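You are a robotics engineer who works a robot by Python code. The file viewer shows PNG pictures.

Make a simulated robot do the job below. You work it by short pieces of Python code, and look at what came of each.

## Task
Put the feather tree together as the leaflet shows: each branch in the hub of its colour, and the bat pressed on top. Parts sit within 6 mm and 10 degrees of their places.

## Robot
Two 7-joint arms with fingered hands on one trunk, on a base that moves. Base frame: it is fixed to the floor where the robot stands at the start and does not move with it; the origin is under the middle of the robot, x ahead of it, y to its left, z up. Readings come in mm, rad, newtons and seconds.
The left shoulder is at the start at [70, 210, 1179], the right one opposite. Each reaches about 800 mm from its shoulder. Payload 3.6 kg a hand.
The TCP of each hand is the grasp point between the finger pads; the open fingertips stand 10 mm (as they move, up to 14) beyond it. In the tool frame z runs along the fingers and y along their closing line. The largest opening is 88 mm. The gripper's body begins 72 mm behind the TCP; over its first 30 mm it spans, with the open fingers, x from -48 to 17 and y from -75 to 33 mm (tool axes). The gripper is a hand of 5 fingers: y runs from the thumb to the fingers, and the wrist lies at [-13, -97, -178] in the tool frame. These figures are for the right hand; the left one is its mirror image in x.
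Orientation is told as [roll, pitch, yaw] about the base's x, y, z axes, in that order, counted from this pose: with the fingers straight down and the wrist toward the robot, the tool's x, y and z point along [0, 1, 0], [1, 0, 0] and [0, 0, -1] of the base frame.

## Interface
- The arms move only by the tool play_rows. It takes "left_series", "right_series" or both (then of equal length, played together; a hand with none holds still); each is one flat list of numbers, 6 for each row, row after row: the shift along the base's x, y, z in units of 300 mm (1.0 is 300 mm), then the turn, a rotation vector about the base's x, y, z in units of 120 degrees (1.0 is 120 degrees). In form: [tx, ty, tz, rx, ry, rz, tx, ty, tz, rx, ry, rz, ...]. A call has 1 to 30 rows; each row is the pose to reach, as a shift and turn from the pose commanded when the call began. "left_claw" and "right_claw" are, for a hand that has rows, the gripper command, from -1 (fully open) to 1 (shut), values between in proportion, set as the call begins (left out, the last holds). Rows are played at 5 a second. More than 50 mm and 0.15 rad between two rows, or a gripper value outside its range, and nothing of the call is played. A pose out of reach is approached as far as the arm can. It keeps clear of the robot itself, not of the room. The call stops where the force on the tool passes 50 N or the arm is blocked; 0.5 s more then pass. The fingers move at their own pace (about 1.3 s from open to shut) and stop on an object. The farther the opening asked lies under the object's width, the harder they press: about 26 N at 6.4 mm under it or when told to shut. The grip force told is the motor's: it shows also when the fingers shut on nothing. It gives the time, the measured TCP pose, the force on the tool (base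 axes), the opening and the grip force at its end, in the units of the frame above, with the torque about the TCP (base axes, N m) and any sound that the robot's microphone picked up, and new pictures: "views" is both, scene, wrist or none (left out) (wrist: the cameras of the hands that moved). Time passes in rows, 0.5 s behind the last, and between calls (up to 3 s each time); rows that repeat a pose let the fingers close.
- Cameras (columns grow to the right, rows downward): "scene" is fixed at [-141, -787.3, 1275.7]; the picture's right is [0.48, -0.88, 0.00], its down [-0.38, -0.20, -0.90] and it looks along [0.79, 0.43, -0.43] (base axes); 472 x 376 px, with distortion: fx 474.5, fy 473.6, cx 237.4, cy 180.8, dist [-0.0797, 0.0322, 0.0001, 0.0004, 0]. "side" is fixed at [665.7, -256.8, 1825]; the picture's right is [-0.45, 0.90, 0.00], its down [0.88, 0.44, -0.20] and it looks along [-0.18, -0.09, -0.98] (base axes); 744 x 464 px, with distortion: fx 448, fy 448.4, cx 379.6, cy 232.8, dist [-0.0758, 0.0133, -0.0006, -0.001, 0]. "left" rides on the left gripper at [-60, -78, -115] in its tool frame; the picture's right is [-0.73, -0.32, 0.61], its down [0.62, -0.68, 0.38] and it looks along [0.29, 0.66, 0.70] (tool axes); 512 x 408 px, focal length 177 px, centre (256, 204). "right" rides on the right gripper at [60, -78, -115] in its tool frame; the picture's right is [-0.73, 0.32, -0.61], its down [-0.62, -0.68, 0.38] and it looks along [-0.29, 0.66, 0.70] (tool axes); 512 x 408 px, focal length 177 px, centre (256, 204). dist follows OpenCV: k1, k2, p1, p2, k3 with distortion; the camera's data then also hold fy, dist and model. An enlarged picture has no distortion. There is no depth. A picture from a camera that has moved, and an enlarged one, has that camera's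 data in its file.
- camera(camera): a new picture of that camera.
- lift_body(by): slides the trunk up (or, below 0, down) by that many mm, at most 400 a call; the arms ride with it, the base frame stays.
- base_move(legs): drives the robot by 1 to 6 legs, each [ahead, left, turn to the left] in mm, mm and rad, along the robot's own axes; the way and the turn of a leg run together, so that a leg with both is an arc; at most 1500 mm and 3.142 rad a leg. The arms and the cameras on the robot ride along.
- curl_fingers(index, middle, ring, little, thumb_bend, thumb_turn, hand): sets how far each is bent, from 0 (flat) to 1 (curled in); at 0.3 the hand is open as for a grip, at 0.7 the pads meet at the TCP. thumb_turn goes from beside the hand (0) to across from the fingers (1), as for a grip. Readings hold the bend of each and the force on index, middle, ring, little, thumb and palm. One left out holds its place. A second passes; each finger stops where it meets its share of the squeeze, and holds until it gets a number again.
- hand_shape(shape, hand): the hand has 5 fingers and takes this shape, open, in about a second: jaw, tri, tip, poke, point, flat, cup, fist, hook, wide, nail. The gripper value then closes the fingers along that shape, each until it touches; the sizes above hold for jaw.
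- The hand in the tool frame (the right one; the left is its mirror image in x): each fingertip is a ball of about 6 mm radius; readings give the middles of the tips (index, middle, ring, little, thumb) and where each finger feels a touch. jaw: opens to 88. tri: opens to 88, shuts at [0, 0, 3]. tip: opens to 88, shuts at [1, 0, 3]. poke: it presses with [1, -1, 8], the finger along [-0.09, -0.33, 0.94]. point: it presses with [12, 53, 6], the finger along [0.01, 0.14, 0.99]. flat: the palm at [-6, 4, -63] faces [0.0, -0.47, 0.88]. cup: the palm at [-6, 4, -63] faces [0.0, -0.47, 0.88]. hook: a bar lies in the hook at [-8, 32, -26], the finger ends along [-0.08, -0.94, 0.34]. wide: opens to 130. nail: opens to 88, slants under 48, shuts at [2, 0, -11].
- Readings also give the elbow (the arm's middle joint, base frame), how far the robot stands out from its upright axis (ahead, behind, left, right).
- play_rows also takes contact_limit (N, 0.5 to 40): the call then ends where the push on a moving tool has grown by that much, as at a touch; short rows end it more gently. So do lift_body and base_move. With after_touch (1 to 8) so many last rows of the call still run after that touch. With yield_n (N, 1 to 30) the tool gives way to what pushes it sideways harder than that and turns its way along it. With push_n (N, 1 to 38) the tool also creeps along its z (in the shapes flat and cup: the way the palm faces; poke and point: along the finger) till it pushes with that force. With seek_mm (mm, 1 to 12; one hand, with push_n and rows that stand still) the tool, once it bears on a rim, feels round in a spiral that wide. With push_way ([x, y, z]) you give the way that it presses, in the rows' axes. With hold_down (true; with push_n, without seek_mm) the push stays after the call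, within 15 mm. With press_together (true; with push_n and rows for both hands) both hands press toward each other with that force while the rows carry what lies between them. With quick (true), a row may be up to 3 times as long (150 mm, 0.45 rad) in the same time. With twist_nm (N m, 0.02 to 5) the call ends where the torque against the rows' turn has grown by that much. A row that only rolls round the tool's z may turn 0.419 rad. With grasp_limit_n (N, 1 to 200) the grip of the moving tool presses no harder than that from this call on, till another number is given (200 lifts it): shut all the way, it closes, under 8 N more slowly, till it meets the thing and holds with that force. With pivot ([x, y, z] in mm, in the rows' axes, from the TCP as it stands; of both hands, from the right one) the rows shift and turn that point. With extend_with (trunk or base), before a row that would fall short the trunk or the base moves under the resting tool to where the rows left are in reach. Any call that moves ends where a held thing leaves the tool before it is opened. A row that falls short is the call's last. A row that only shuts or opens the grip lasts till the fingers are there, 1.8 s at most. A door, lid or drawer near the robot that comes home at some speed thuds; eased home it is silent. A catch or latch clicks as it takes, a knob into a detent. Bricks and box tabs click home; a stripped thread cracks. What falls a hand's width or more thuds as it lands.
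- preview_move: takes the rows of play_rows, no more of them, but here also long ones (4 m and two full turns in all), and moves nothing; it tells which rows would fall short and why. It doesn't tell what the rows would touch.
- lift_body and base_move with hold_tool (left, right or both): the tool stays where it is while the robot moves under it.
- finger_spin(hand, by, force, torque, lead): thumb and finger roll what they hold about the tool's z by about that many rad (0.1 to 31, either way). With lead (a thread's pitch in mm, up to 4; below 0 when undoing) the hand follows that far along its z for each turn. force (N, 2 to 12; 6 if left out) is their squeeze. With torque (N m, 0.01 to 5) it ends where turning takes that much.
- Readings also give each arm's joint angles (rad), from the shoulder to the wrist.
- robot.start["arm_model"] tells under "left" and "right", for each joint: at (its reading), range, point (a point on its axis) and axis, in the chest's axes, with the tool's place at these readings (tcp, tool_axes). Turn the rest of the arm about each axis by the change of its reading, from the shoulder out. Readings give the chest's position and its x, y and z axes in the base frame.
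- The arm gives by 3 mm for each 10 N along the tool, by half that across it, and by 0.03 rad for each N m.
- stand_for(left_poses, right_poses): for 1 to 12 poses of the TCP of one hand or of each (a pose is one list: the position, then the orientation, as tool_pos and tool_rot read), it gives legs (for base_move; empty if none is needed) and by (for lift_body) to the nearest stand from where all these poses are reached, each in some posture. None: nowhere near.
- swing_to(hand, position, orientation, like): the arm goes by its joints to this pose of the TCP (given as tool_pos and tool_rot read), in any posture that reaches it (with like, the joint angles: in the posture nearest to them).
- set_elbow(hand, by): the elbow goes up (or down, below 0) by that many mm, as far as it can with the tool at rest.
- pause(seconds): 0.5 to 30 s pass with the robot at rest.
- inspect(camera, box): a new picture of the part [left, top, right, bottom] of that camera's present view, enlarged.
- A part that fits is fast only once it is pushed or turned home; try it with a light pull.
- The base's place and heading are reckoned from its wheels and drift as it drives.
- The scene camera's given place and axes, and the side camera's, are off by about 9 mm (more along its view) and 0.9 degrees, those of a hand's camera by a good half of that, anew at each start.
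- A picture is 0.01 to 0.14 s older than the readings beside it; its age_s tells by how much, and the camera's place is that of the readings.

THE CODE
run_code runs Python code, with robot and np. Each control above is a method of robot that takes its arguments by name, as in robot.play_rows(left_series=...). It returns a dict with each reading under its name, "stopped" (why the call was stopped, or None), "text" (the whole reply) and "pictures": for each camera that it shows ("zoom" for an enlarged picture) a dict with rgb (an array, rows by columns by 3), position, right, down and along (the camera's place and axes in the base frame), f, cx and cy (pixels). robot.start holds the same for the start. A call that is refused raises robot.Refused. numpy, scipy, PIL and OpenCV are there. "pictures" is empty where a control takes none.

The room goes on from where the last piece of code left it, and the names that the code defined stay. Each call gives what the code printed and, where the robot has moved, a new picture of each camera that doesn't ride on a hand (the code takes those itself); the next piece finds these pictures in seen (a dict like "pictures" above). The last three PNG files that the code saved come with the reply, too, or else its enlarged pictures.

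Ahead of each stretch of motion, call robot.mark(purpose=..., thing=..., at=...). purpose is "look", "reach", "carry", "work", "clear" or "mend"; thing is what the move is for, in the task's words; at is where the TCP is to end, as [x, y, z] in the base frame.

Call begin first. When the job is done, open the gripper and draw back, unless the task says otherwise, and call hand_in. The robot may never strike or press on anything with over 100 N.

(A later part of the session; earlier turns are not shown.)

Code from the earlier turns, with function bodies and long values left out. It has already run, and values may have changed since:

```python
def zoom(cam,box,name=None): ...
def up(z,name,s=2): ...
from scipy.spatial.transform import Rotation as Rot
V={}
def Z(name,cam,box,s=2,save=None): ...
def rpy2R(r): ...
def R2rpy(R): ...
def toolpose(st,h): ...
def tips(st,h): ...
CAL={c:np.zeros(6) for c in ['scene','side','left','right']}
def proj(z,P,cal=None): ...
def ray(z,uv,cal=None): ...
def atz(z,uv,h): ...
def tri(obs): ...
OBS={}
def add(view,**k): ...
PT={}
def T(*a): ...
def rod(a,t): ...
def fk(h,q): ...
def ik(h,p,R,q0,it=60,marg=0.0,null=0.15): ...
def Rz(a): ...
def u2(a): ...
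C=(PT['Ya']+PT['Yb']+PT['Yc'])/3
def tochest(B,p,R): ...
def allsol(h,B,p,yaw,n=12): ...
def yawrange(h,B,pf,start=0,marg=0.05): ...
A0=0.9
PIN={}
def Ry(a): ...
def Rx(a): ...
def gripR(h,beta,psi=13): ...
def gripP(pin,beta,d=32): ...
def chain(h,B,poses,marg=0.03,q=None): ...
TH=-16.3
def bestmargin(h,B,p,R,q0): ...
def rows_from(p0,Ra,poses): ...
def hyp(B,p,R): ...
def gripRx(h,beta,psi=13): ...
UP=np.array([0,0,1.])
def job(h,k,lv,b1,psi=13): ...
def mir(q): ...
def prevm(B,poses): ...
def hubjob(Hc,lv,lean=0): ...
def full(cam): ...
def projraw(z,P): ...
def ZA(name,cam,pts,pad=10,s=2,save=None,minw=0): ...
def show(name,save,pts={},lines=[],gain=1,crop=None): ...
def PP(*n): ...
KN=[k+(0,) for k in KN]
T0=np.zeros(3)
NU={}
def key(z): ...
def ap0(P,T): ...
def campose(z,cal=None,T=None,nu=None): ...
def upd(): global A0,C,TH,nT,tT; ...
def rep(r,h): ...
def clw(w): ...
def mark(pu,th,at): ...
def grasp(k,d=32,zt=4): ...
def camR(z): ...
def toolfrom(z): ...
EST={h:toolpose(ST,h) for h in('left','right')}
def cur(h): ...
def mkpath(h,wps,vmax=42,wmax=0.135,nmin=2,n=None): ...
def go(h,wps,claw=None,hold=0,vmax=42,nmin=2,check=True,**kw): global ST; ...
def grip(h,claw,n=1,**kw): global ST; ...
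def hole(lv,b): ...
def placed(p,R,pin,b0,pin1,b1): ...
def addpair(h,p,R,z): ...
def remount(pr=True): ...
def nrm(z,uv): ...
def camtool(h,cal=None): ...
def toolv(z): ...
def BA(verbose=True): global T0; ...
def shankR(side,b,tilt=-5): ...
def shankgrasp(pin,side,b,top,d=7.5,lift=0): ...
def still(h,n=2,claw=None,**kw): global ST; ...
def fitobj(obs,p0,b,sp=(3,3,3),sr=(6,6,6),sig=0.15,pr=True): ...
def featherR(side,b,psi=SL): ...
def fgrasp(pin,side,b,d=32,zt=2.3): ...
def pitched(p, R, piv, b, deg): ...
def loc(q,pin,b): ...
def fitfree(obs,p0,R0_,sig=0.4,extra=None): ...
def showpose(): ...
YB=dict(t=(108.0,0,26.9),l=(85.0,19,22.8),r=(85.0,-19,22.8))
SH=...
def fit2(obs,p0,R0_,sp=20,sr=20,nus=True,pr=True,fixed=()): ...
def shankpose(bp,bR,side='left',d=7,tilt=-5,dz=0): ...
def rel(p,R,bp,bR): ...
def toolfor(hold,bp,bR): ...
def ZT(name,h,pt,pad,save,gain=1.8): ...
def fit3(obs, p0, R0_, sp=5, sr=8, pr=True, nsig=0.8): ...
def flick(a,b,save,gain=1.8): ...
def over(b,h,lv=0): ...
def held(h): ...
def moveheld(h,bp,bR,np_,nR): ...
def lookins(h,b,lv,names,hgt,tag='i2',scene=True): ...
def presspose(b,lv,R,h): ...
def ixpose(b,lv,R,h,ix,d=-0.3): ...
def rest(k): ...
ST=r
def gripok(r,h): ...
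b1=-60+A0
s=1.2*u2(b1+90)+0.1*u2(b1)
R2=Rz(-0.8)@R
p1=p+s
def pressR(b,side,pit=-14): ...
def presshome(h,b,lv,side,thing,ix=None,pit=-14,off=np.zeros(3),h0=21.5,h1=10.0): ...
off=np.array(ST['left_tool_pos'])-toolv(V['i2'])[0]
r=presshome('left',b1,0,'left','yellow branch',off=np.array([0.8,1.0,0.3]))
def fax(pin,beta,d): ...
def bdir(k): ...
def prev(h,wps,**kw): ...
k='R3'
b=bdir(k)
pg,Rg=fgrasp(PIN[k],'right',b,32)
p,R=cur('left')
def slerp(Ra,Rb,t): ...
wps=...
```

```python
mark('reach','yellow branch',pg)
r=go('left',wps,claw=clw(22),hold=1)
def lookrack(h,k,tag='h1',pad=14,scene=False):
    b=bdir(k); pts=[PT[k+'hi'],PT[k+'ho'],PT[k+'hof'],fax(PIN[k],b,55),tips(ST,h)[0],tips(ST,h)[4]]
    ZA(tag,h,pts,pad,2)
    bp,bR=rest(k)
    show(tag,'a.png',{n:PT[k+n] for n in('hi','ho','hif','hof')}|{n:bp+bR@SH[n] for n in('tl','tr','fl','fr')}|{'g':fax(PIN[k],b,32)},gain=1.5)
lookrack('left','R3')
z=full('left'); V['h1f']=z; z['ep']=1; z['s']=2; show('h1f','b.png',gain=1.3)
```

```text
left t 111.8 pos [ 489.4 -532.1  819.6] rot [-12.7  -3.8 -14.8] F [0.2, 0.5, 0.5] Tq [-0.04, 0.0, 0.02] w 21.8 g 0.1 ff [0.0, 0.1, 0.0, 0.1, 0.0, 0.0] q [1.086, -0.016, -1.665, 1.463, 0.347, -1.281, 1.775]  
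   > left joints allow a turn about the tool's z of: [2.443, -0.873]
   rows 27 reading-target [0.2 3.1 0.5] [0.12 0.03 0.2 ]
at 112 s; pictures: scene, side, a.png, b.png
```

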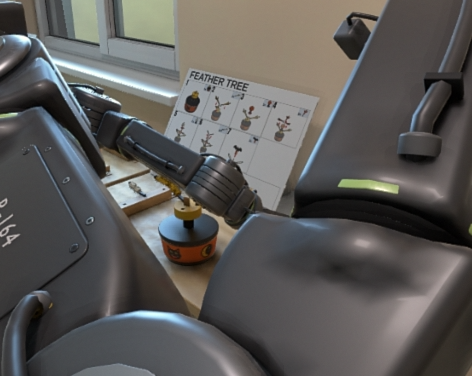

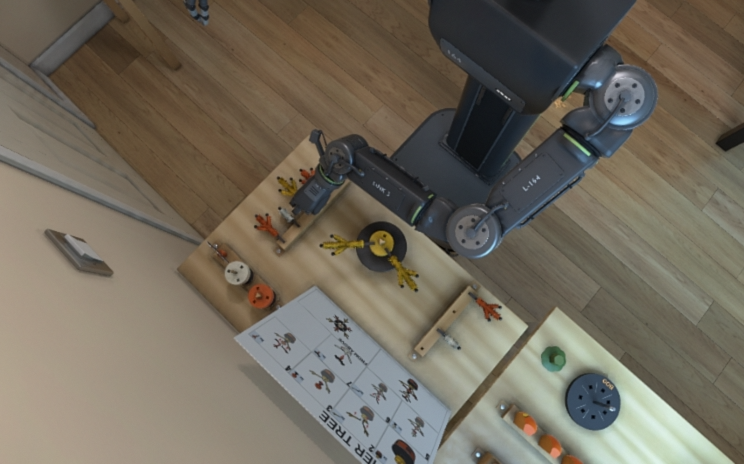

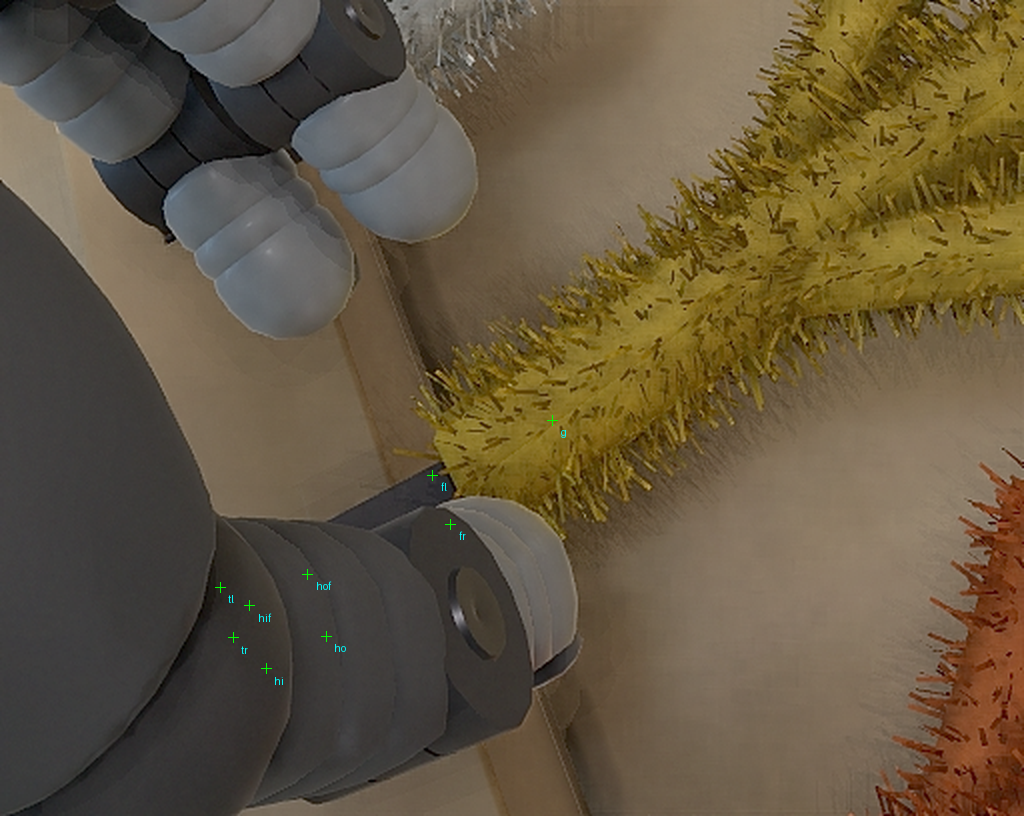

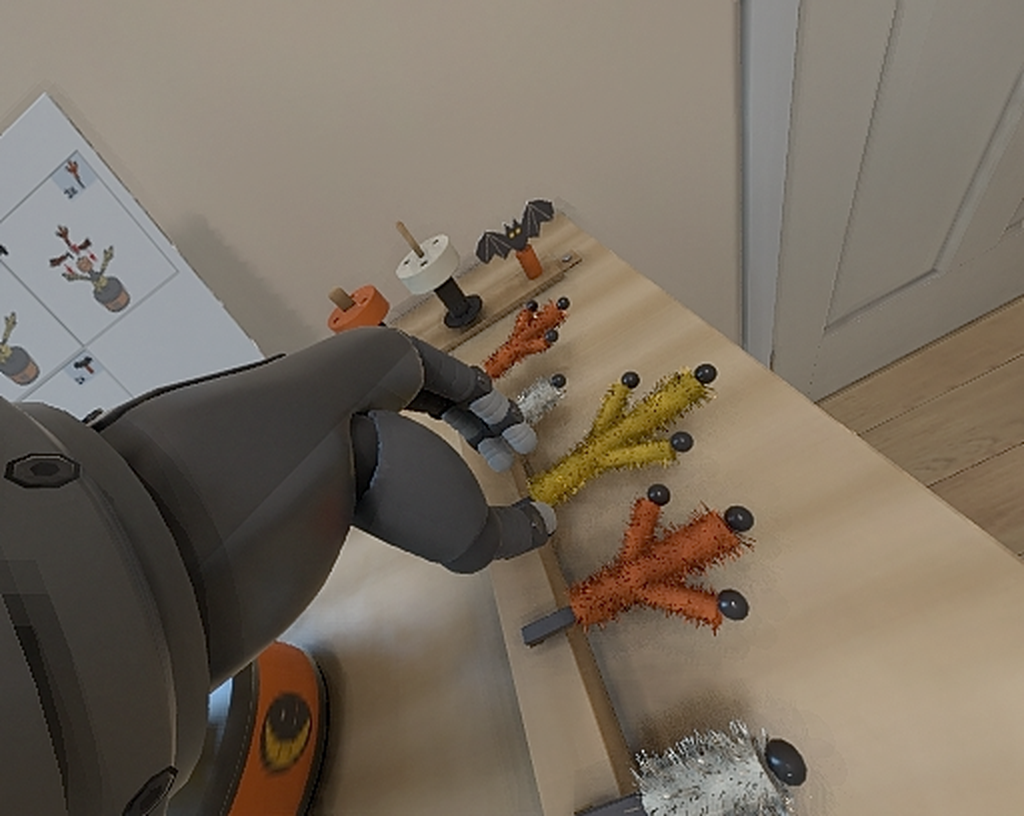

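```python
print(ST['left_elbow'], ST.get('trunk height'), [k for k in ST.keys()])
ZA('h1b','left',[PT['R3t'],PT['R3n'],PT['R3f'],PT['R2t'],PT['R2n'],PT['R2hi'],PT['R4t']],12,2)
show('h1b','a.png',{k:PT[k] for k in ['R3t','R3n','R3f','R2t','R2n','R2f','R2hi','R2ho','R2hif','R2hof','R4t']},gain=1.3)
ZA('h1H','left',[PT['Wa'],PT['Oa'],PT['Ob'],PT['bHr'],PT['R5t'],np.array([683,-690,835.])],14,2)
show('h1H','b.png',{k:PT[k] for k in ['Wa','Wb','Wc','Oa','Ob','Oc','bHr','R5t','R5n','R5f']},gain=1.3)
```

```text
[436.9, -167.3, 1030.8] None ['stopped', 'text', 'clock', 'left_tool_pos', 'left_tool_rot', 'left_force', 'left_ft_torque', 'left_grip_width', 'left_grasp_force', 'left_shape', 'left_bend', 'left_finger forces', 'left_fingertips', 'left_joint angles', 'left_elbow', 'right_tool_pos', 'right_tool_rot', 'right_force', 'right_ft_torque', 'right_grip_width', 'right_grasp_force', 'right_shape', 'right_bend', 'right_finger forces', 'right_fingertips', 'right_joint angles', 'right_elbow', "left joints allow a turn about the tool's z of", 'trunk travel left (down, up)', 'robot x, y, heading', 'stands out', 'chest position', 'chest axes', 'pictures']
at 112 s; pictures: a.png, b.png
```

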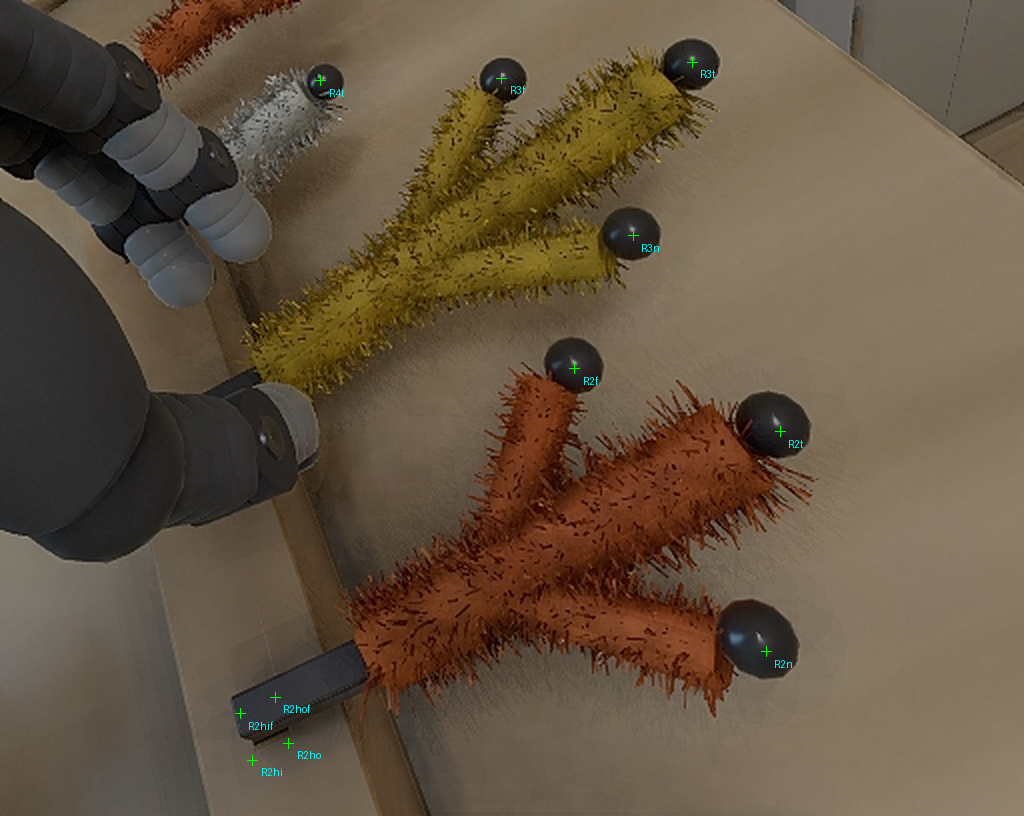

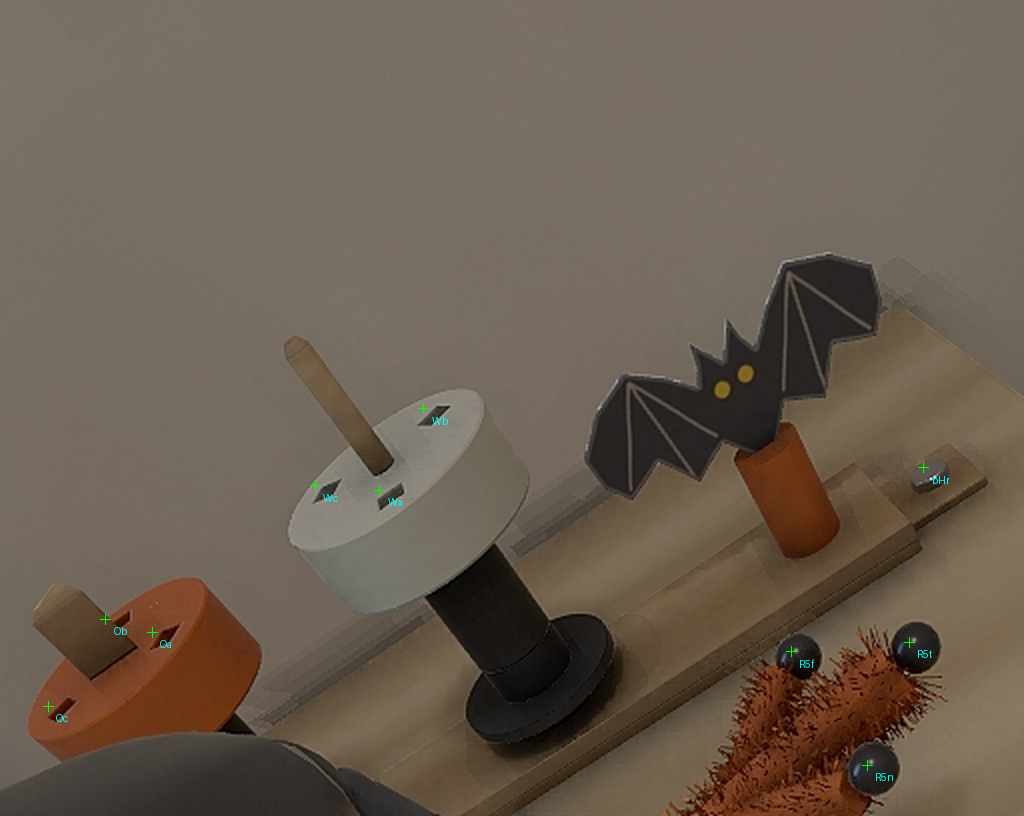

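```python
add('h1b',R3t=(691,64),R3f=(503,79),R3n=(631,234),R2f=(574,365),R2t=(773,424),R2n=(759,639),R4t=(324,81))
add('h1H',Wa=(391,496),Wb=(434,415),Wc=(327,492),Oa=(165,637),Oc=(61,711),bHr=(930,473),R5t=(916,646),R5f=(799,656),R5n=(874,768))
V['batL']=V['h1H']
BATOBS={'e1':[('batL',(722,390))],'e2':[('batL',(745,374))],'ear1':[('batL',(693,346))],'ear2':[('batL',(728,321))],'j1':[('batL',(629,379))],'j2':[('batL',(789,271))]}
V['hubL']=V['h1H']; V['rackL']=V['h1b']
for n in OBS: OBS[n]=[({'h1b':'rackL','h1H':'hubL'}.get(v,v) if (v in('h1b','h1H') and uv in [(691,64),(503,79),(631,234),(574,365),(773,424),(759,639),(324,81),(391,496),(434,415),(327,492),(165,637),(61,711),(930,473),(916,646),(799,656),(874,768)]) else v,uv) for v,uv in OBS[n]]
print(sorted({v for n in OBS for v,_ in OBS[n]}), sorted({k[0] for k in KN}))
```

```text
['g1', 'h1', 'h1b', 'hubL', 'k1', 'k3', 'l1H', 'l1L', 'l1P', 'lL', 'r1R', 'rL', 'rP', 'rR', 'rackL', 'scH', 'scL', 'scP', 'scR', 'sdH', 'sdL', 'sdP', 'sdR'] ['sc1LH', 'scLH', 'sd1LH', 'sdRH']
at 112 s; pictures: none, as the robot has not moved
```

```python
import copy
for v in('g1','h1','h1b','k1','k3'): print(v,[n for n in OBS for vv,_ in OBS[n] if vv==v],V[v]['position'],V[v]['cam'])
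BAK=(copy.deepcopy(CAL),copy.deepcopy(PT),copy.deepcopy(NU),T0.copy(),copy.deepcopy(OBS),copy.deepcopy(PIN))
for n in OBS: OBS[n]=[(v,uv) for v,uv in OBS[n] if v not in('h1','h1b')]
BA()
for n in ['R1t','R2t','R3t','R4t','R5t','Ya','Yb','Yc','Wa','Oa','L1t','L3t']: print(n,PT[n],(PT[n]-BAK[1][n]).round(1))
print(NU[key(V['rackL'])])
```

```text
g1 ['LcFO', 'LcFI'] [ 583.  -172.8  892.7] left
h1 ['L3t', 'L4n', 'LcFO', 'LcFI'] [ 397.1 -543.   935.4] left
h1b ['LcFO', 'LcFI'] [ 397.1 -543.   935.4] left
k1 ['LcFO'] [ 576.1 -179.2  943.8] left
k3 ['L3t', 'LcFI'] [-141.  -787.3 1275.7] scene
res LcFO sdL [-0.72  0.16]
res LcFI sdL [0.51 0.03]
res LcFI rL [0.84 0.48]
kh left [-0.27 -0.03]
kh left [0.12 0.  ]
cost 117.9933583745657 475 T0 [-0.5   3.79  0.23]
scene [-4.3 -5.4 -0.8] [ 0.54  0.28 -0.46]
side [ 4.3 -5.2 11.7] [-0.28 -0.21  0.43]
left [-1.6 -2.4  1.8] [-0.18 -0.49 -0.42]
right [ 4.6 -2.4  4. ] [-0.07  0.43 -0.04]
R1t [ 386.12 -539.69  802.29] [-0.1 -0.5 -0.6]
R2t [ 426.79 -578.56  808.07] [ 0.1 -0.6 -0.6]
R3t [ 468.27 -615.46  813.71] [ 0.  -0.6 -0.6]
R4t [ 530.16 -580.69  802.28] [ 0.1 -0.5 -0.6]
R5t [ 570.83 -619.58  808.27] [ 0.1 -0.6 -0.6]
Ya [ 490.86 -326.79  865.9 ] [-0.1 -0.3 -0.5]
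Yb [ 516.61 -341.01  865.93] [-0.1 -0.3 -0.5]
Yc [ 516.07 -311.54  865.97] [-0.1 -0.2 -0.5]
Wa [ 689.   -580.88  838.84] [ 0.3 -0.5 -0.6]
Oa [ 713.69 -525.4   838.94] [ 0.3 -0.4 -0.6]
L1t [535.37 -17.77 808.28] [-0.1  0.1 -0.6]
L3t [633.66 -73.1  802.32] [ 0.1  0.1 -0.6]
[-0.01  0.11 -1.31  0.   -0.    0.  ]
at 112 s; pictures: none, as the robot has not moved
```

```python
upd(); RT=786.5; TOP=float(C[2])
def racklm():
    for k in PIN:
        b=bdir(k); q=np.r_[PIN[k][:2],RT]
        for n,(d,l) in {'hi':(-3.15,-3.15),'ho':(3.15,-3.15),'hif':(-3.15,3.15),'hof':(3.15,3.15)}.items():
            PT[k+n]=q+Rz(b)@[d,l*(1 if k[0]=='R' else -1),0]
old=PT['R2hi'].copy(),PT['L3hi'].copy(); racklm(); print(old,PT['R2hi'],PT['L3hi'],C,A0,TH,PIN['R3'])
def sync(h,v): EST[h]=(toolv(V[v])[0],cur(h)[1])
sync('left','rackL'); print(cur('left')[0])
k='R3'; b=bdir(k); pg,Rg=fgrasp(PIN[k],'right',b,32)
r=go('left',[(pg-9*Rg[:,2],Rg,10),(pg,Rg,6)],hold=1)
def lookg(h,k,tag='h2',gain=1.5):
    b=bdir(k); t=tips(ST,h); pts=[PT[k+'hi'],fax(PIN[k],b,50),t[0],t[1],t[4]]
    z=ZA(tag,h,pts,16,2); bp,bR=rest(k); p,R=toolv(z); tt=p+np.array(ST[h+'_fingertips'])@R.T
    show(tag,'a.png',{n:PT[k+n] for n in('hi','ho')}|{n:bp+bR@SH[n] for n in('tl','tr','fl','fr')}|{'g':fax(PIN[k],b,32),'I':tt[0],'M':tt[1],'T':tt[4]},gain=gain)
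    for i,n in((0,'I'),(1,'M'),(4,'T')):
        l=loc(tt[i],PIN[k],b); print(n,l,'above feather axis',round(l[2]-(5+(l[0]-32.5)*.228),1))
lookg('left','R3')
```

```text
(array([ 447.7 , -492.78,  787.  ]), array([ 613.69, -131.36,  787.  ])) [ 447.87 -493.11  786.5 ] [ 613.74 -131.52  786.5 ] [ 507.84 -326.45  865.93] 1.1032214712167179 -15.908766162510886 [ 498.15 -510.63  789.91]
[ 488.27 -532.89  816.73]
left t 113.1 pos [ 490.9 -541.4  798.9] rot [-12.7  -3.8 -14.8] F [-0.1, 0.1, 0.0] Tq [0.02, 0.01, -0.02] w 21.8 g 0.1 ff [0.0, 0.0, 0.0, 0.0, 0.0, 0.1] q [1.033, -0.051, -1.649, 1.374, 0.307, -1.237, 1.749]  
   > left joints allow a turn about the tool's z of: [2.269, -0.873]
   rows 6 reading-target [ 1.5 -0.5  1.9] [0.14 0.09 0.19]
I [38.98 19.41  7.44] above feather axis 1.0
M [25.33 18.65  2.99] above feather axis -0.4
T [ 32.07 -16.22   4.61] above feather axis -0.3
at 113 s; pictures: scene, side, a.png
```

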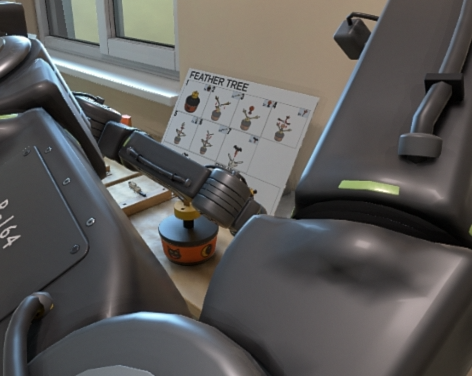

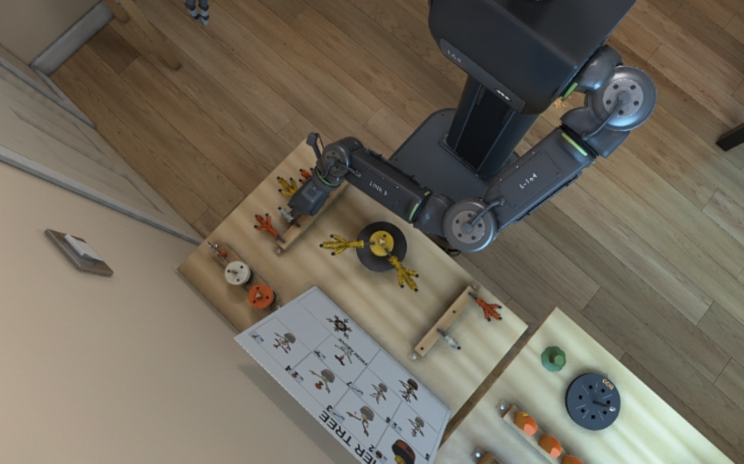

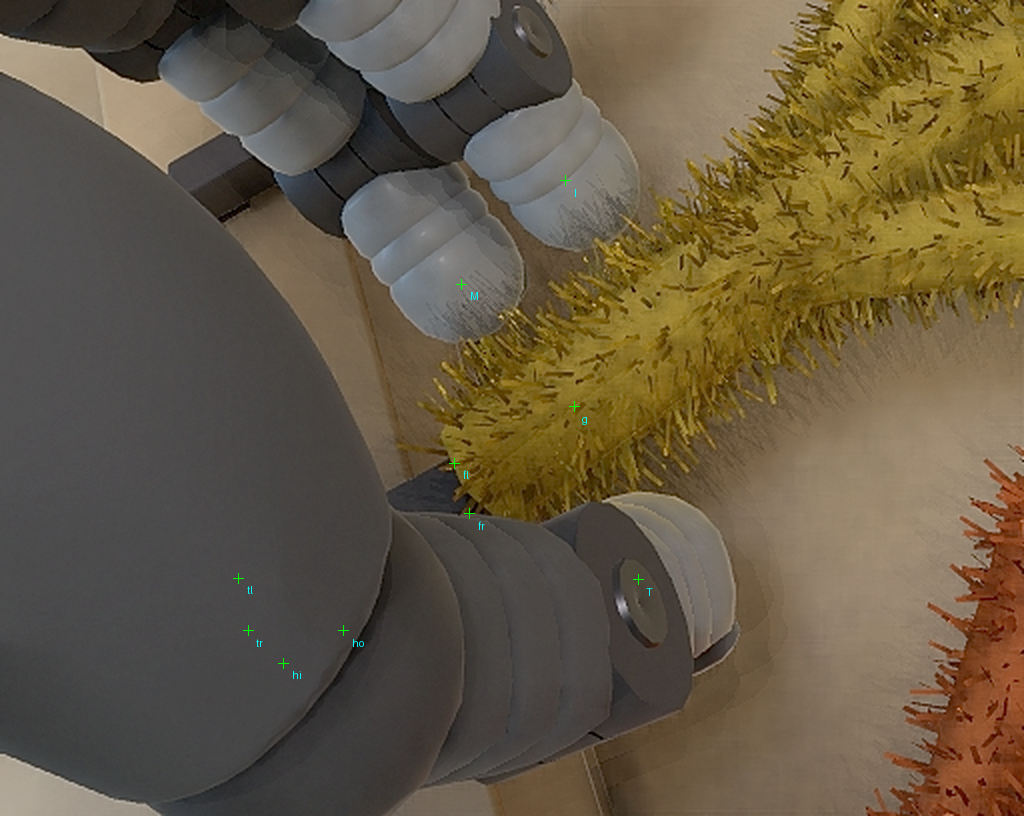

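```python
p,R=cur('left'); p1=p-1.2*u2(b+90)-[0,0,0.2]
mark('work','yellow branch',p1+[0,0,6])
r=go('left',[(p1,R,1)],claw=1,grasp_limit_n=12,hold=2,nmin=1)
print(r['left_fingertips'],r.get('left_touch')); ok=gripok(r,'left')
```

```text
left t 114.9 pos [ 490.2 -541.5  799.3] rot [-12.7  -3.9 -14.8] F [1.2, -0.1, 0.5] Tq [0.03, -0.02, 0.02] w 6.8 g 12.2 ff [5.0, 4.5, 0.0, 0.0, 9.2, 0.0] q [1.033, -0.051, -1.651, 1.377, 0.305, -1.241, 1.751]  
   > left joints allow a turn about the tool's z of: [2.269, -0.873]
   rows 4 reading-target [ 2.  -1.   2.5] [ 0.11 -0.02  0.25]
[[-6.8, 7.4, 4.3], [7.3, 7.7, 3.2], [20.8, -6.2, -52.2], [29.6, -6.5, -57.1], [0.4, -10.5, 2.1]] [[-7.5, 3.7, 2.9], [6.9, 4.6, 3.8], None, None, [-0.5, -6.4, 2.1]]
touch-tip z [-1.4, 0.6, 0.0]
at 115 s; pictures: scene, side
```

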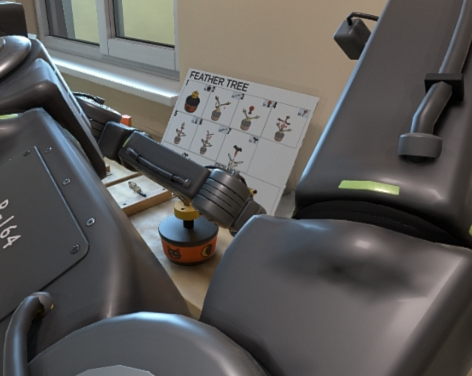

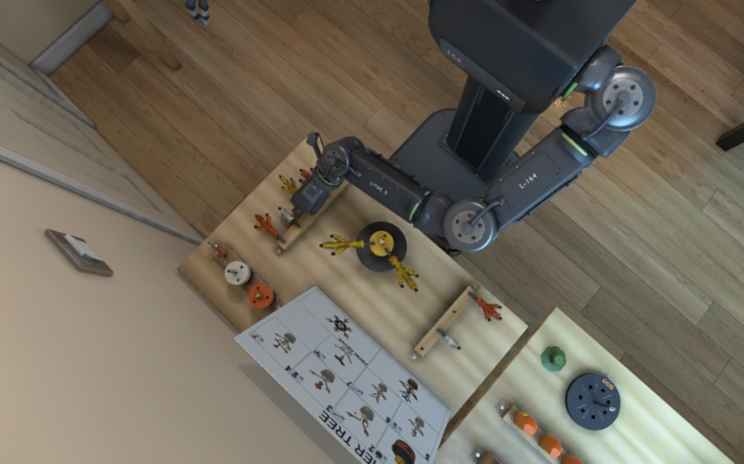

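```python
def pry(h,b,lift=6.0,a0=6,a1=12):
    p,R=cur(h); piv=p+R@[0,0,2.8]
    pa,Ra=pitched(p,R,piv,b,a0); pb,Rb=pitched(p,R,piv,b,a1)
    return go(h,[(pa+[0,0,0.5],Ra,0.3),(pb+[0,0,lift],Rb,2.0)],contact_limit=6)
r=pry('left',b)
print(r['left_fingertips'],r.get('left_touch')); ok=gripok(r,'left')
ZA('h3','left',[PT['R3t']+[0,0,8],PT['R3n'],PT['R3f']+[0,0,8],PT['R3ho']],14,2)
show('h3','a.png',{k+str(i):PT[k]+[0,0,i] for k in ['R3t','R3n','R3f'] for i in(0,6)},gain=1.4)
ZA('h3t','side',[PT['R3t'],PT['R3n'],PT['R3f'],PT['R3ho']],14,1)
show('h3t','b.png',{k:PT[k]+[0,0,6] for k in ['R3t','R3n','R3f']},gain=1.2)
```

```text
left t 116.7 pos [ 489.8 -541.6  803.4] rot [ -0.9  -4.  -15.5] F [0.1, 1.1, -0.3] Tq [-0.04, 0.01, 0.01] w 5.9 g 11.8 ff [5.5, 3.3, 0.1, 0.0, 9.4, 0.1] q [1.072, -0.169, -1.67, 1.257, 0.375, -1.388, 1.621]  
   > left joints allow a turn about the tool's z of: [1.222, -0.349]
   rows 7 reading-target [ 1.8 -0.5  0.5] [-0.11  0.02  0.37]
[[-7.8, 6.2, 3.1], [7.1, 7.0, 3.3], [20.5, -4.1, -55.4], [30.9, -4.0, -59.0], [0.8, -8.3, 2.0]] [[-7.1, 2.2, 2.8], [8.2, 3.4, 3.1], None, None, [-0.1, -4.9, 3.3]]
touch-tip z [-0.3, -0.2, 1.3]
at 117 s; pictures: scene, side, a.png, b.png
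```

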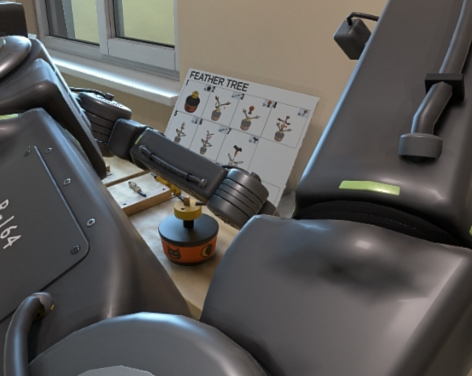

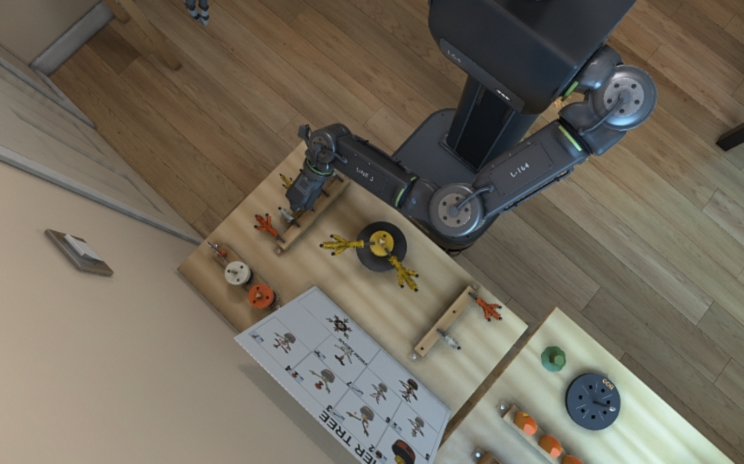

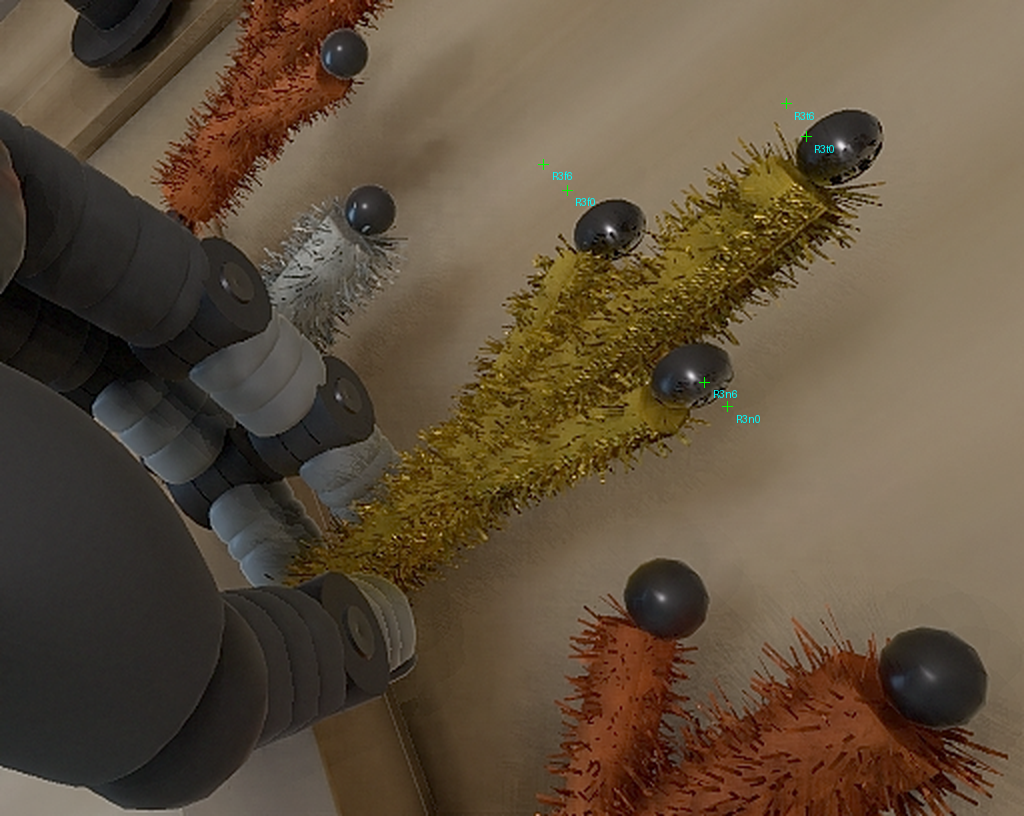

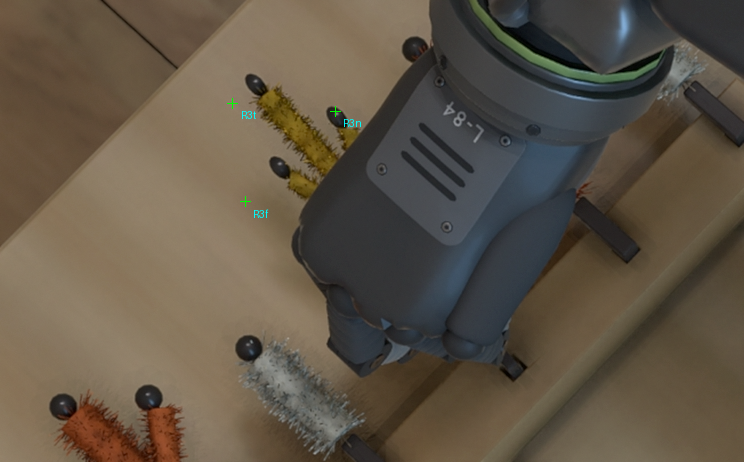

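```python
for n,a,c in(('t',(840,146),(256,85)),('f',(610,228),(280,168)),('n',(692,373),(336,117))):
    q=tri([('h3',a),('h3t',c)]); print(n,loc(q,PIN['R3'],b),loc(PT['R3'+n],PIN['R3'],b))
for n,a,c in(('R4t',(370,209),(249,348)),('R5n',(344,53),(148,397))):
    q=tri([('h3',a),('h3t',c)]); print(n,q-PT[n])
print(toolv(V['h3'])[0],cur('left')[0])
```

```text
t [108.81  -8.57  29.53] [109.    0.   23.8]
f [86.94  4.83 25.31] [86.03 19.05 20.49]
n [ 85.05 -17.68  26.29] [ 85.97 -19.    20.31]
R4t [-0.09 -0.7  -0.08]
R5n [-0.11 -0.69  0.24]
[ 488.52 -543.12  803.06] [ 488.05 -541.1   802.91]
at 117 s; pictures: none, as the robot has not moved
```

```python
EST['left']=(np.array([488.5,-542.4,803.05]),cur('left')[1])
bp=np.r_[PIN['R3'][:2],PIN['R3'][2]+5.6]; bR=Rz(b-4.0)@Ry(0.0)
ps,Rs=shankpose(bp-[0,0,0.3],bR,'right',7,-4); p,R=cur('left'); print(p,ps)
mark('reach','yellow branch',ps)
r=go('left',[(p+[0,0,0.1],R,0.1),(ps,Rs,10)],claw=clw(16),hold=1)
def lookS(h,k,bp,bR,tag='h2',gain=1.6):
    b=bdir(k); t=tips(ST,h); pts=[PT[k+'hi'],fax(PIN[k],b,26),t[0],t[1],t[4]]
    z=ZA(tag,h,pts,14,2); p,R=toolv(z); tt=p+np.array(ST[h+'_fingertips'])@R.T
    show(tag,'a.png',{n:PT[k+n] for n in('hi','ho')}|{n:bp+bR@SH[n] for n in('tl','tr','fl','fr')}|{'I':tt[0],'M':tt[1],'T':tt[4]},gain=gain)
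    for i,n in((0,'I'),(1,'M'),(4,'T')): print(n,(bR.T@(tt[i]-bp)).round(1))
lookS('left','R3',bp,bR)
ZA('h3','left',[PT['R3t']+[0,0,8],PT['R3n'],PT['R3f']+[0,0,8],PT['R4t']],14,2)
show('h3','b.png',{k:bp+bR@Ry(1.6)@YB[k] for k in YB}|{'R4t':PT['R4t']},gain=1.4)
ZA('h3t','side',[PT['R3t'],PT['R3n'],PT['R3f'],PT['R3ho']],14,1)
show('h3t','c.png',{k:bp+bR@Ry(1.6)@YB[k] for k in YB},gain=1.2)
```

```text
[ 488.5  -542.4   803.05] [ 495.63 -517.17  797.31]
left t 119.5 pos [ 496.6 -516.7  798. ] rot [ -0.2  -4.  -20.1] F [0.1, -0.4, 0.0] Tq [-0.01, 0.02, 0.0] w 17.4 g 0.0 ff [0.1, 0.0, 0.0, 0.0, 0.0, 0.0] q [1.077, -0.059, -1.682, 1.379, 0.368, -1.351, 1.571]  
   > left joints allow a turn about the tool's z of: [1.222, -0.524]
   rows 7 reading-target [1.  0.5 0.7] [-0.2   0.12 -0.16]
I [14.9 14.3  1. ]
M [ 0.2 15.3  0. ]
T [  7.5 -13.8  -1.1]
at 119 s; pictures: scene, side, a.png, b.png, c.png
```

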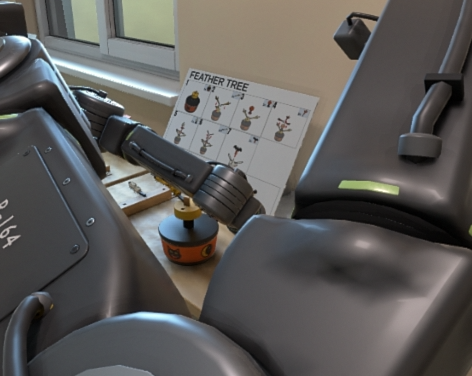

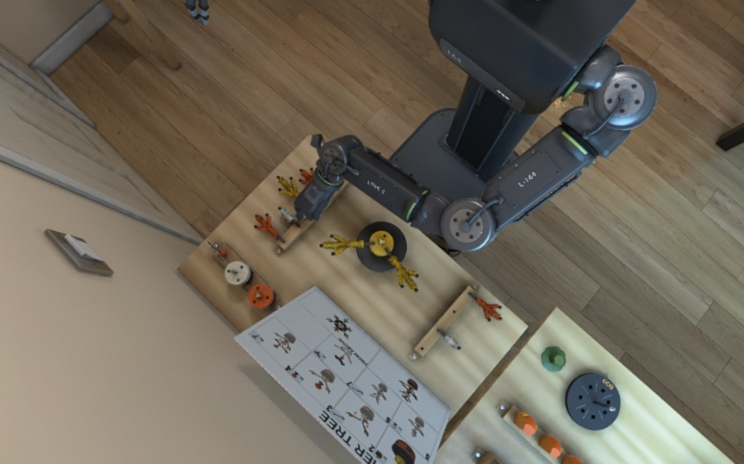

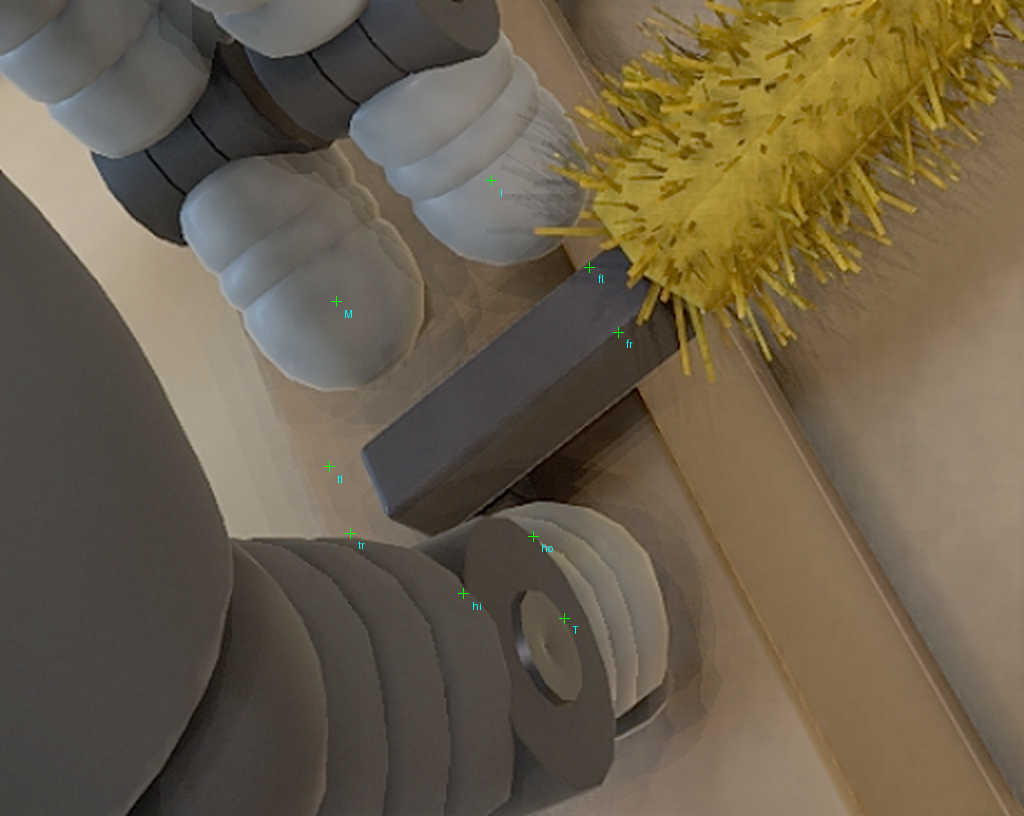

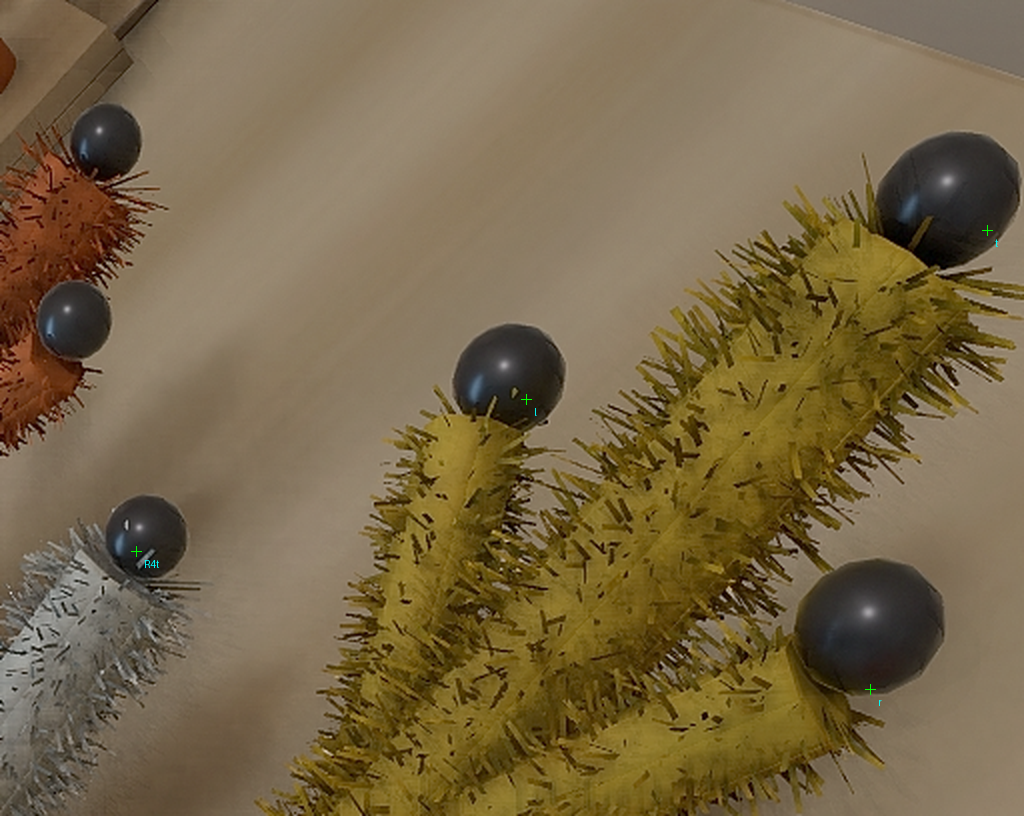

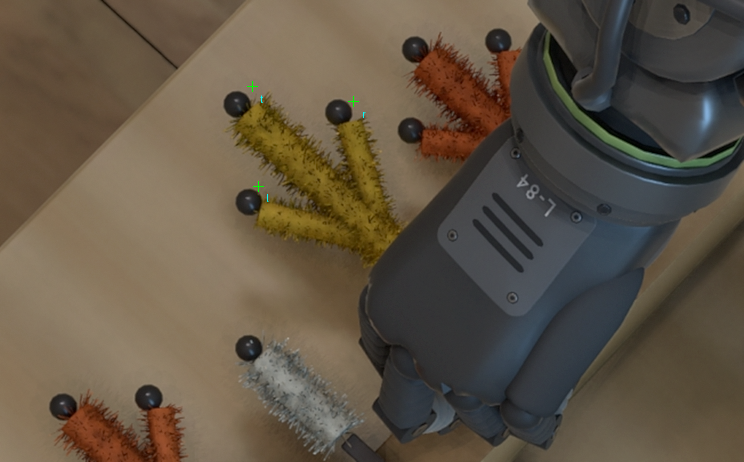

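```python
obs=[('h2','tl',(362,449),0.3),('h2','tr',(388,516),0.3),('h2','jr',(434,534),0.3),('h3','t',(948,199),0.5),('h3','l',(509,377),0.7),('h3','r',(870,627),0.7),('h3','R4t',(147,536),0.25),('h3','R5t',(106,141),0.3),('h3','R5n',(74,320),0.3),
('h3t','t',(237,105),0.5),('h3t','l',(249,202),0.7),('h3t','r',(338,113),0.7)]
bp2,bR2=fit2(obs,bp,Rz(b)@Ry(1.6))
print(loc(bp2,PIN['R3'],b))
p,R=toolv(V['h2']); tt=p+np.array(ST['left_fingertips'])@R.T
for i,n in((0,'I'),(1,'M'),(4,'T')): print(n,(bR2.T@(tt[i]-bp2)).round(1))
for n,a,c in(('t',(948,199),(237,105)),('f',(509,377),(249,202)),('n',(870,627),(338,113))):
    q=tri([('h3',a),('h3t',c)]); print(n,loc(q,PIN['R3'],b),loc(PT['R3'+n],PIN['R3'],b))
print(p,cur('left')[0],ST['left_fingertips'])
```

```text
origin [ 498.43 -511.07  793.83] yaw,pitch(tip down),roll [-106.02    2.52    2.08] sd [0.65 0.25 0.61 1.94 0.57 0.64] 
  res/sig [-0.3 -0.  -0.1 -0.7  0.4  0.8  0.1  0.  -0.2 -0.1  0.1  0.2 -0.4  0.2 -0.2  0.3  0.3 -0.1 -0.2 -0.3 -0.3  0.1  0.2  0.3]
[0.34 0.39 3.92]
I [13.7 12.6  2.6]
M [-0.8 14.6  0.9]
T [  4.5 -15.    1. ]
t [109.34  -0.77  26.01] [109.    0.   23.8]
f [86.3  18.16 23.62] [86.03 19.05 20.49]
n [ 86.28 -19.61  22.59] [ 85.97 -19.    20.31]
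[ 496.54 -516.12  797.72] [ 495.63 -517.17  797.31] [[-7.5, 13.4, 2.4], [7.2, 14.3, 3.4], [21.3, -6.2, -46.5], [30.3, -6.1, -51.9], [-0.2, -14.8, 2.6]]
at 119 s; pictures: none, as the robot has not moved
```

```python
sync('left','h2')
bp,bR=bp2.copy(),Rz(b)@Ry(2.0)
ps,Rs=shankpose(bp+[0,0,0.4],bR,'right',7,-3); print(ps-cur('left')[0])
r=go('left',[(ps,Rs,1)],nmin=2)
r=still('left',3,claw=1,grasp_limit_n=8); gripok(r,'left')
lookS('left','R3',bp,bR)
```

```text
[-0.16 -1.72 -1.63]
left t 120.7 pos [ 496.1 -517.   797.5] rot [  2.   -3.  -15.8] F [0.4, 0.2, 0.4] Tq [0.0, 0.04, 0.02] w 17.5 g 0.0 ff [0.0, 0.1, 0.0, 0.0, 0.4, 0.0] q [1.075, -0.117, -1.686, 1.306, 0.394, -1.414, 1.595]  
   > left joints allow a turn about the tool's z of: [1.222, -0.349]
   rows 4 reading-target [-0.3  0.8  1.4] [0.01 0.02 0.2 ]
left t 122.6 pos [ 496.2 -517.4  797.3] rot [  2.   -3.  -15.8] F [0.7, 0.6, 1.3] Tq [0.02, 0.0, 0.02] w 3.7 g 5.5 ff [1.7, 2.5, 0.0, 0.0, 4.7, 0.1] q [1.075, -0.119, -1.688, 1.304, 0.394, -1.412, 1.597]  
   > left joints allow a turn about the tool's z of: [1.222, -0.349]
   tips [[-7.5, 11.5, 2.2], [7.6, 9.7, 2.7], [21.1, -6.0, -52.3], [29.5, -7.5, -56.5], [0.6, -5.6, 2.2]] touch [[-10.4, 8.5, 1.5], [7.5, 4.4, 2.8], None, None, [0.1, -0.7, 3.1]] meanF [0.34, 0.06, 0.86]
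touch-tip z [-0.7, 0.1, 0.9]
I [15.6  9.6  1.7]
M [0.5 7.8 1.1]
T [ 7.6 -7.5  0.8]
at 123 s; pictures: scene, side, a.png
```

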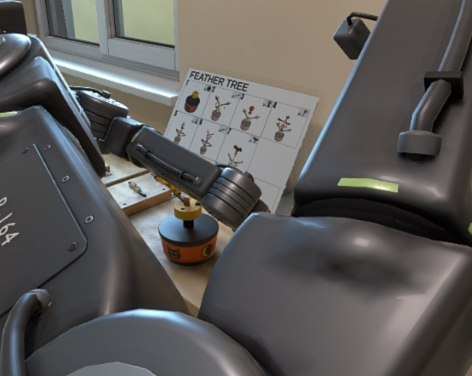

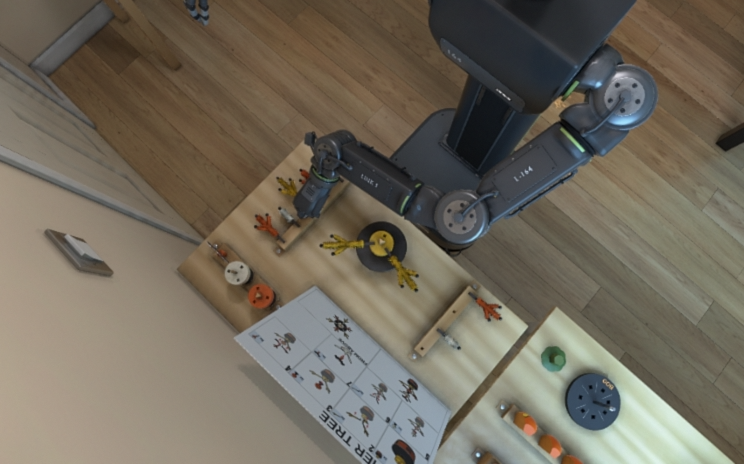

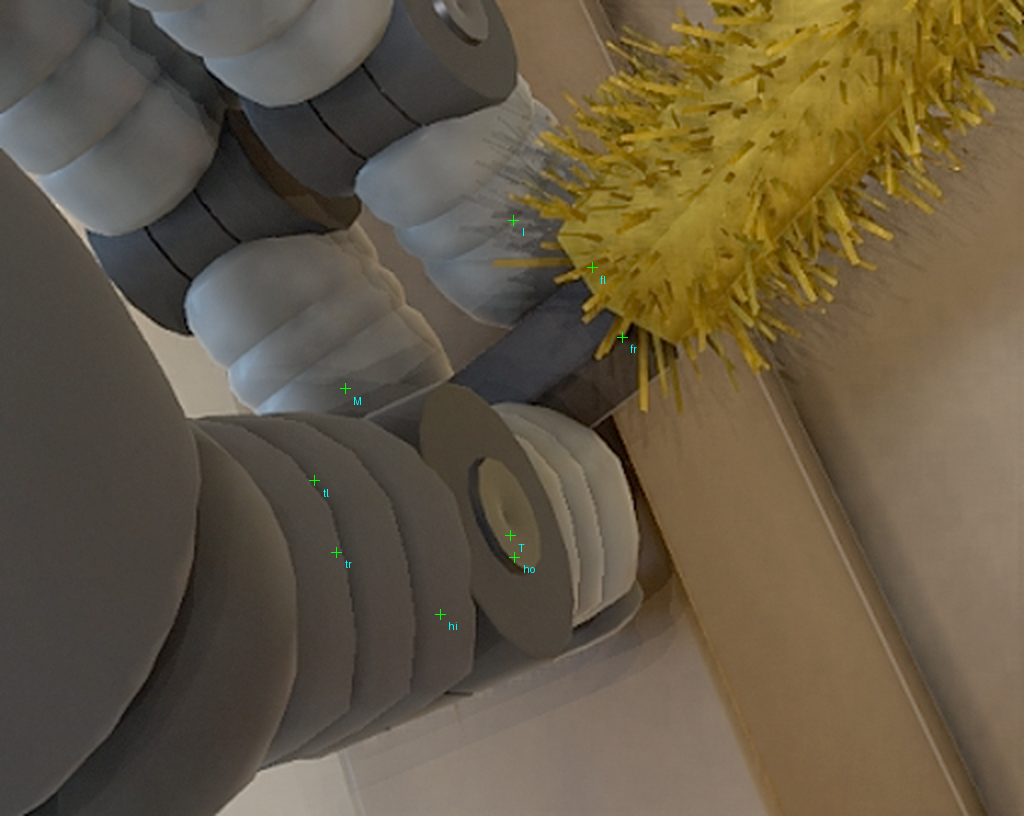

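```python
p,R=cur('left'); HOLD=rel(p,R,bp,bR); print(HOLD)
b3=180+A0
pf,Rf=toolfor(HOLD,over(b3,8),Rz(b3)); print(pf,np.degrees(R2rpy(Rf)))
mark('carry','yellow branch',pf-[0,0,18])
r=go('left',[(p+[0,0,0.1],R,0.1),(p+[0,0,6],R,3),(p+[0,0,18],R,5)],contact_limit=6)
print(r['left_fingertips'],r.get('left_touch')); gripok(r,'left')
bq,bRq=held('left')
ZA('h3','left',[bq+bRq@YB[k] for k in YB]+[bq],14,2)
show('h3','a.png',{k:bq+bRq@(np.array(YB[k])*[1,.6,1]) for k in YB},gain=1.4)
ZA('h3t','side',[PT['R3t'],PT['R3n'],PT['R3f'],PT['R3ho']],14,1)
show('h3t','c.png',{k:bq+bRq@(np.array(YB[k])*[1,.6,1]) for k in YB},gain=1.2)
```

```text
(array([ 6.99, -0.02,  2.5 ]), array([[-1.  , -0.  , -0.  ],
       [ 0.  ,  1.  ,  0.05],
       [ 0.  ,  0.05, -1.  ]]))
[ 483.86 -326.8   896.23] [  0.   -3.  -88.9]
left t 124.4 pos [ 495.1 -518.3  812.8] rot [  2.   -3.  -15.8] F [-0.6, -0.3, 0.6] Tq [-0.02, 0.02, 0.01] w 5.2 g 5.9 ff [1.5, 2.6, 0.0, 0.0, 4.0, 0.1] q [1.176, -0.119, -1.758, 1.346, 0.501, -1.412, 1.66]  
   > left joints allow a turn about the tool's z of: [1.222, -0.349]
   rows 7 reading-target [-1.3 -0.5 -1.3] [0.01 0.02 0.2 ]
[[-7.5, 11.5, 2.2], [6.5, 8.4, 3.2], [21.4, -3.6, -54.5], [31.2, -4.6, -58.8], [0.6, -5.6, 2.2]] [[-10.7, 7.2, 1.8], [7.7, 3.6, 2.6], None, None, [0.3, -0.2, 1.8]]
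touch-tip z [-0.4, -0.6, -0.4]
at 124 s; pictures: scene, side, a.png, c.png
```

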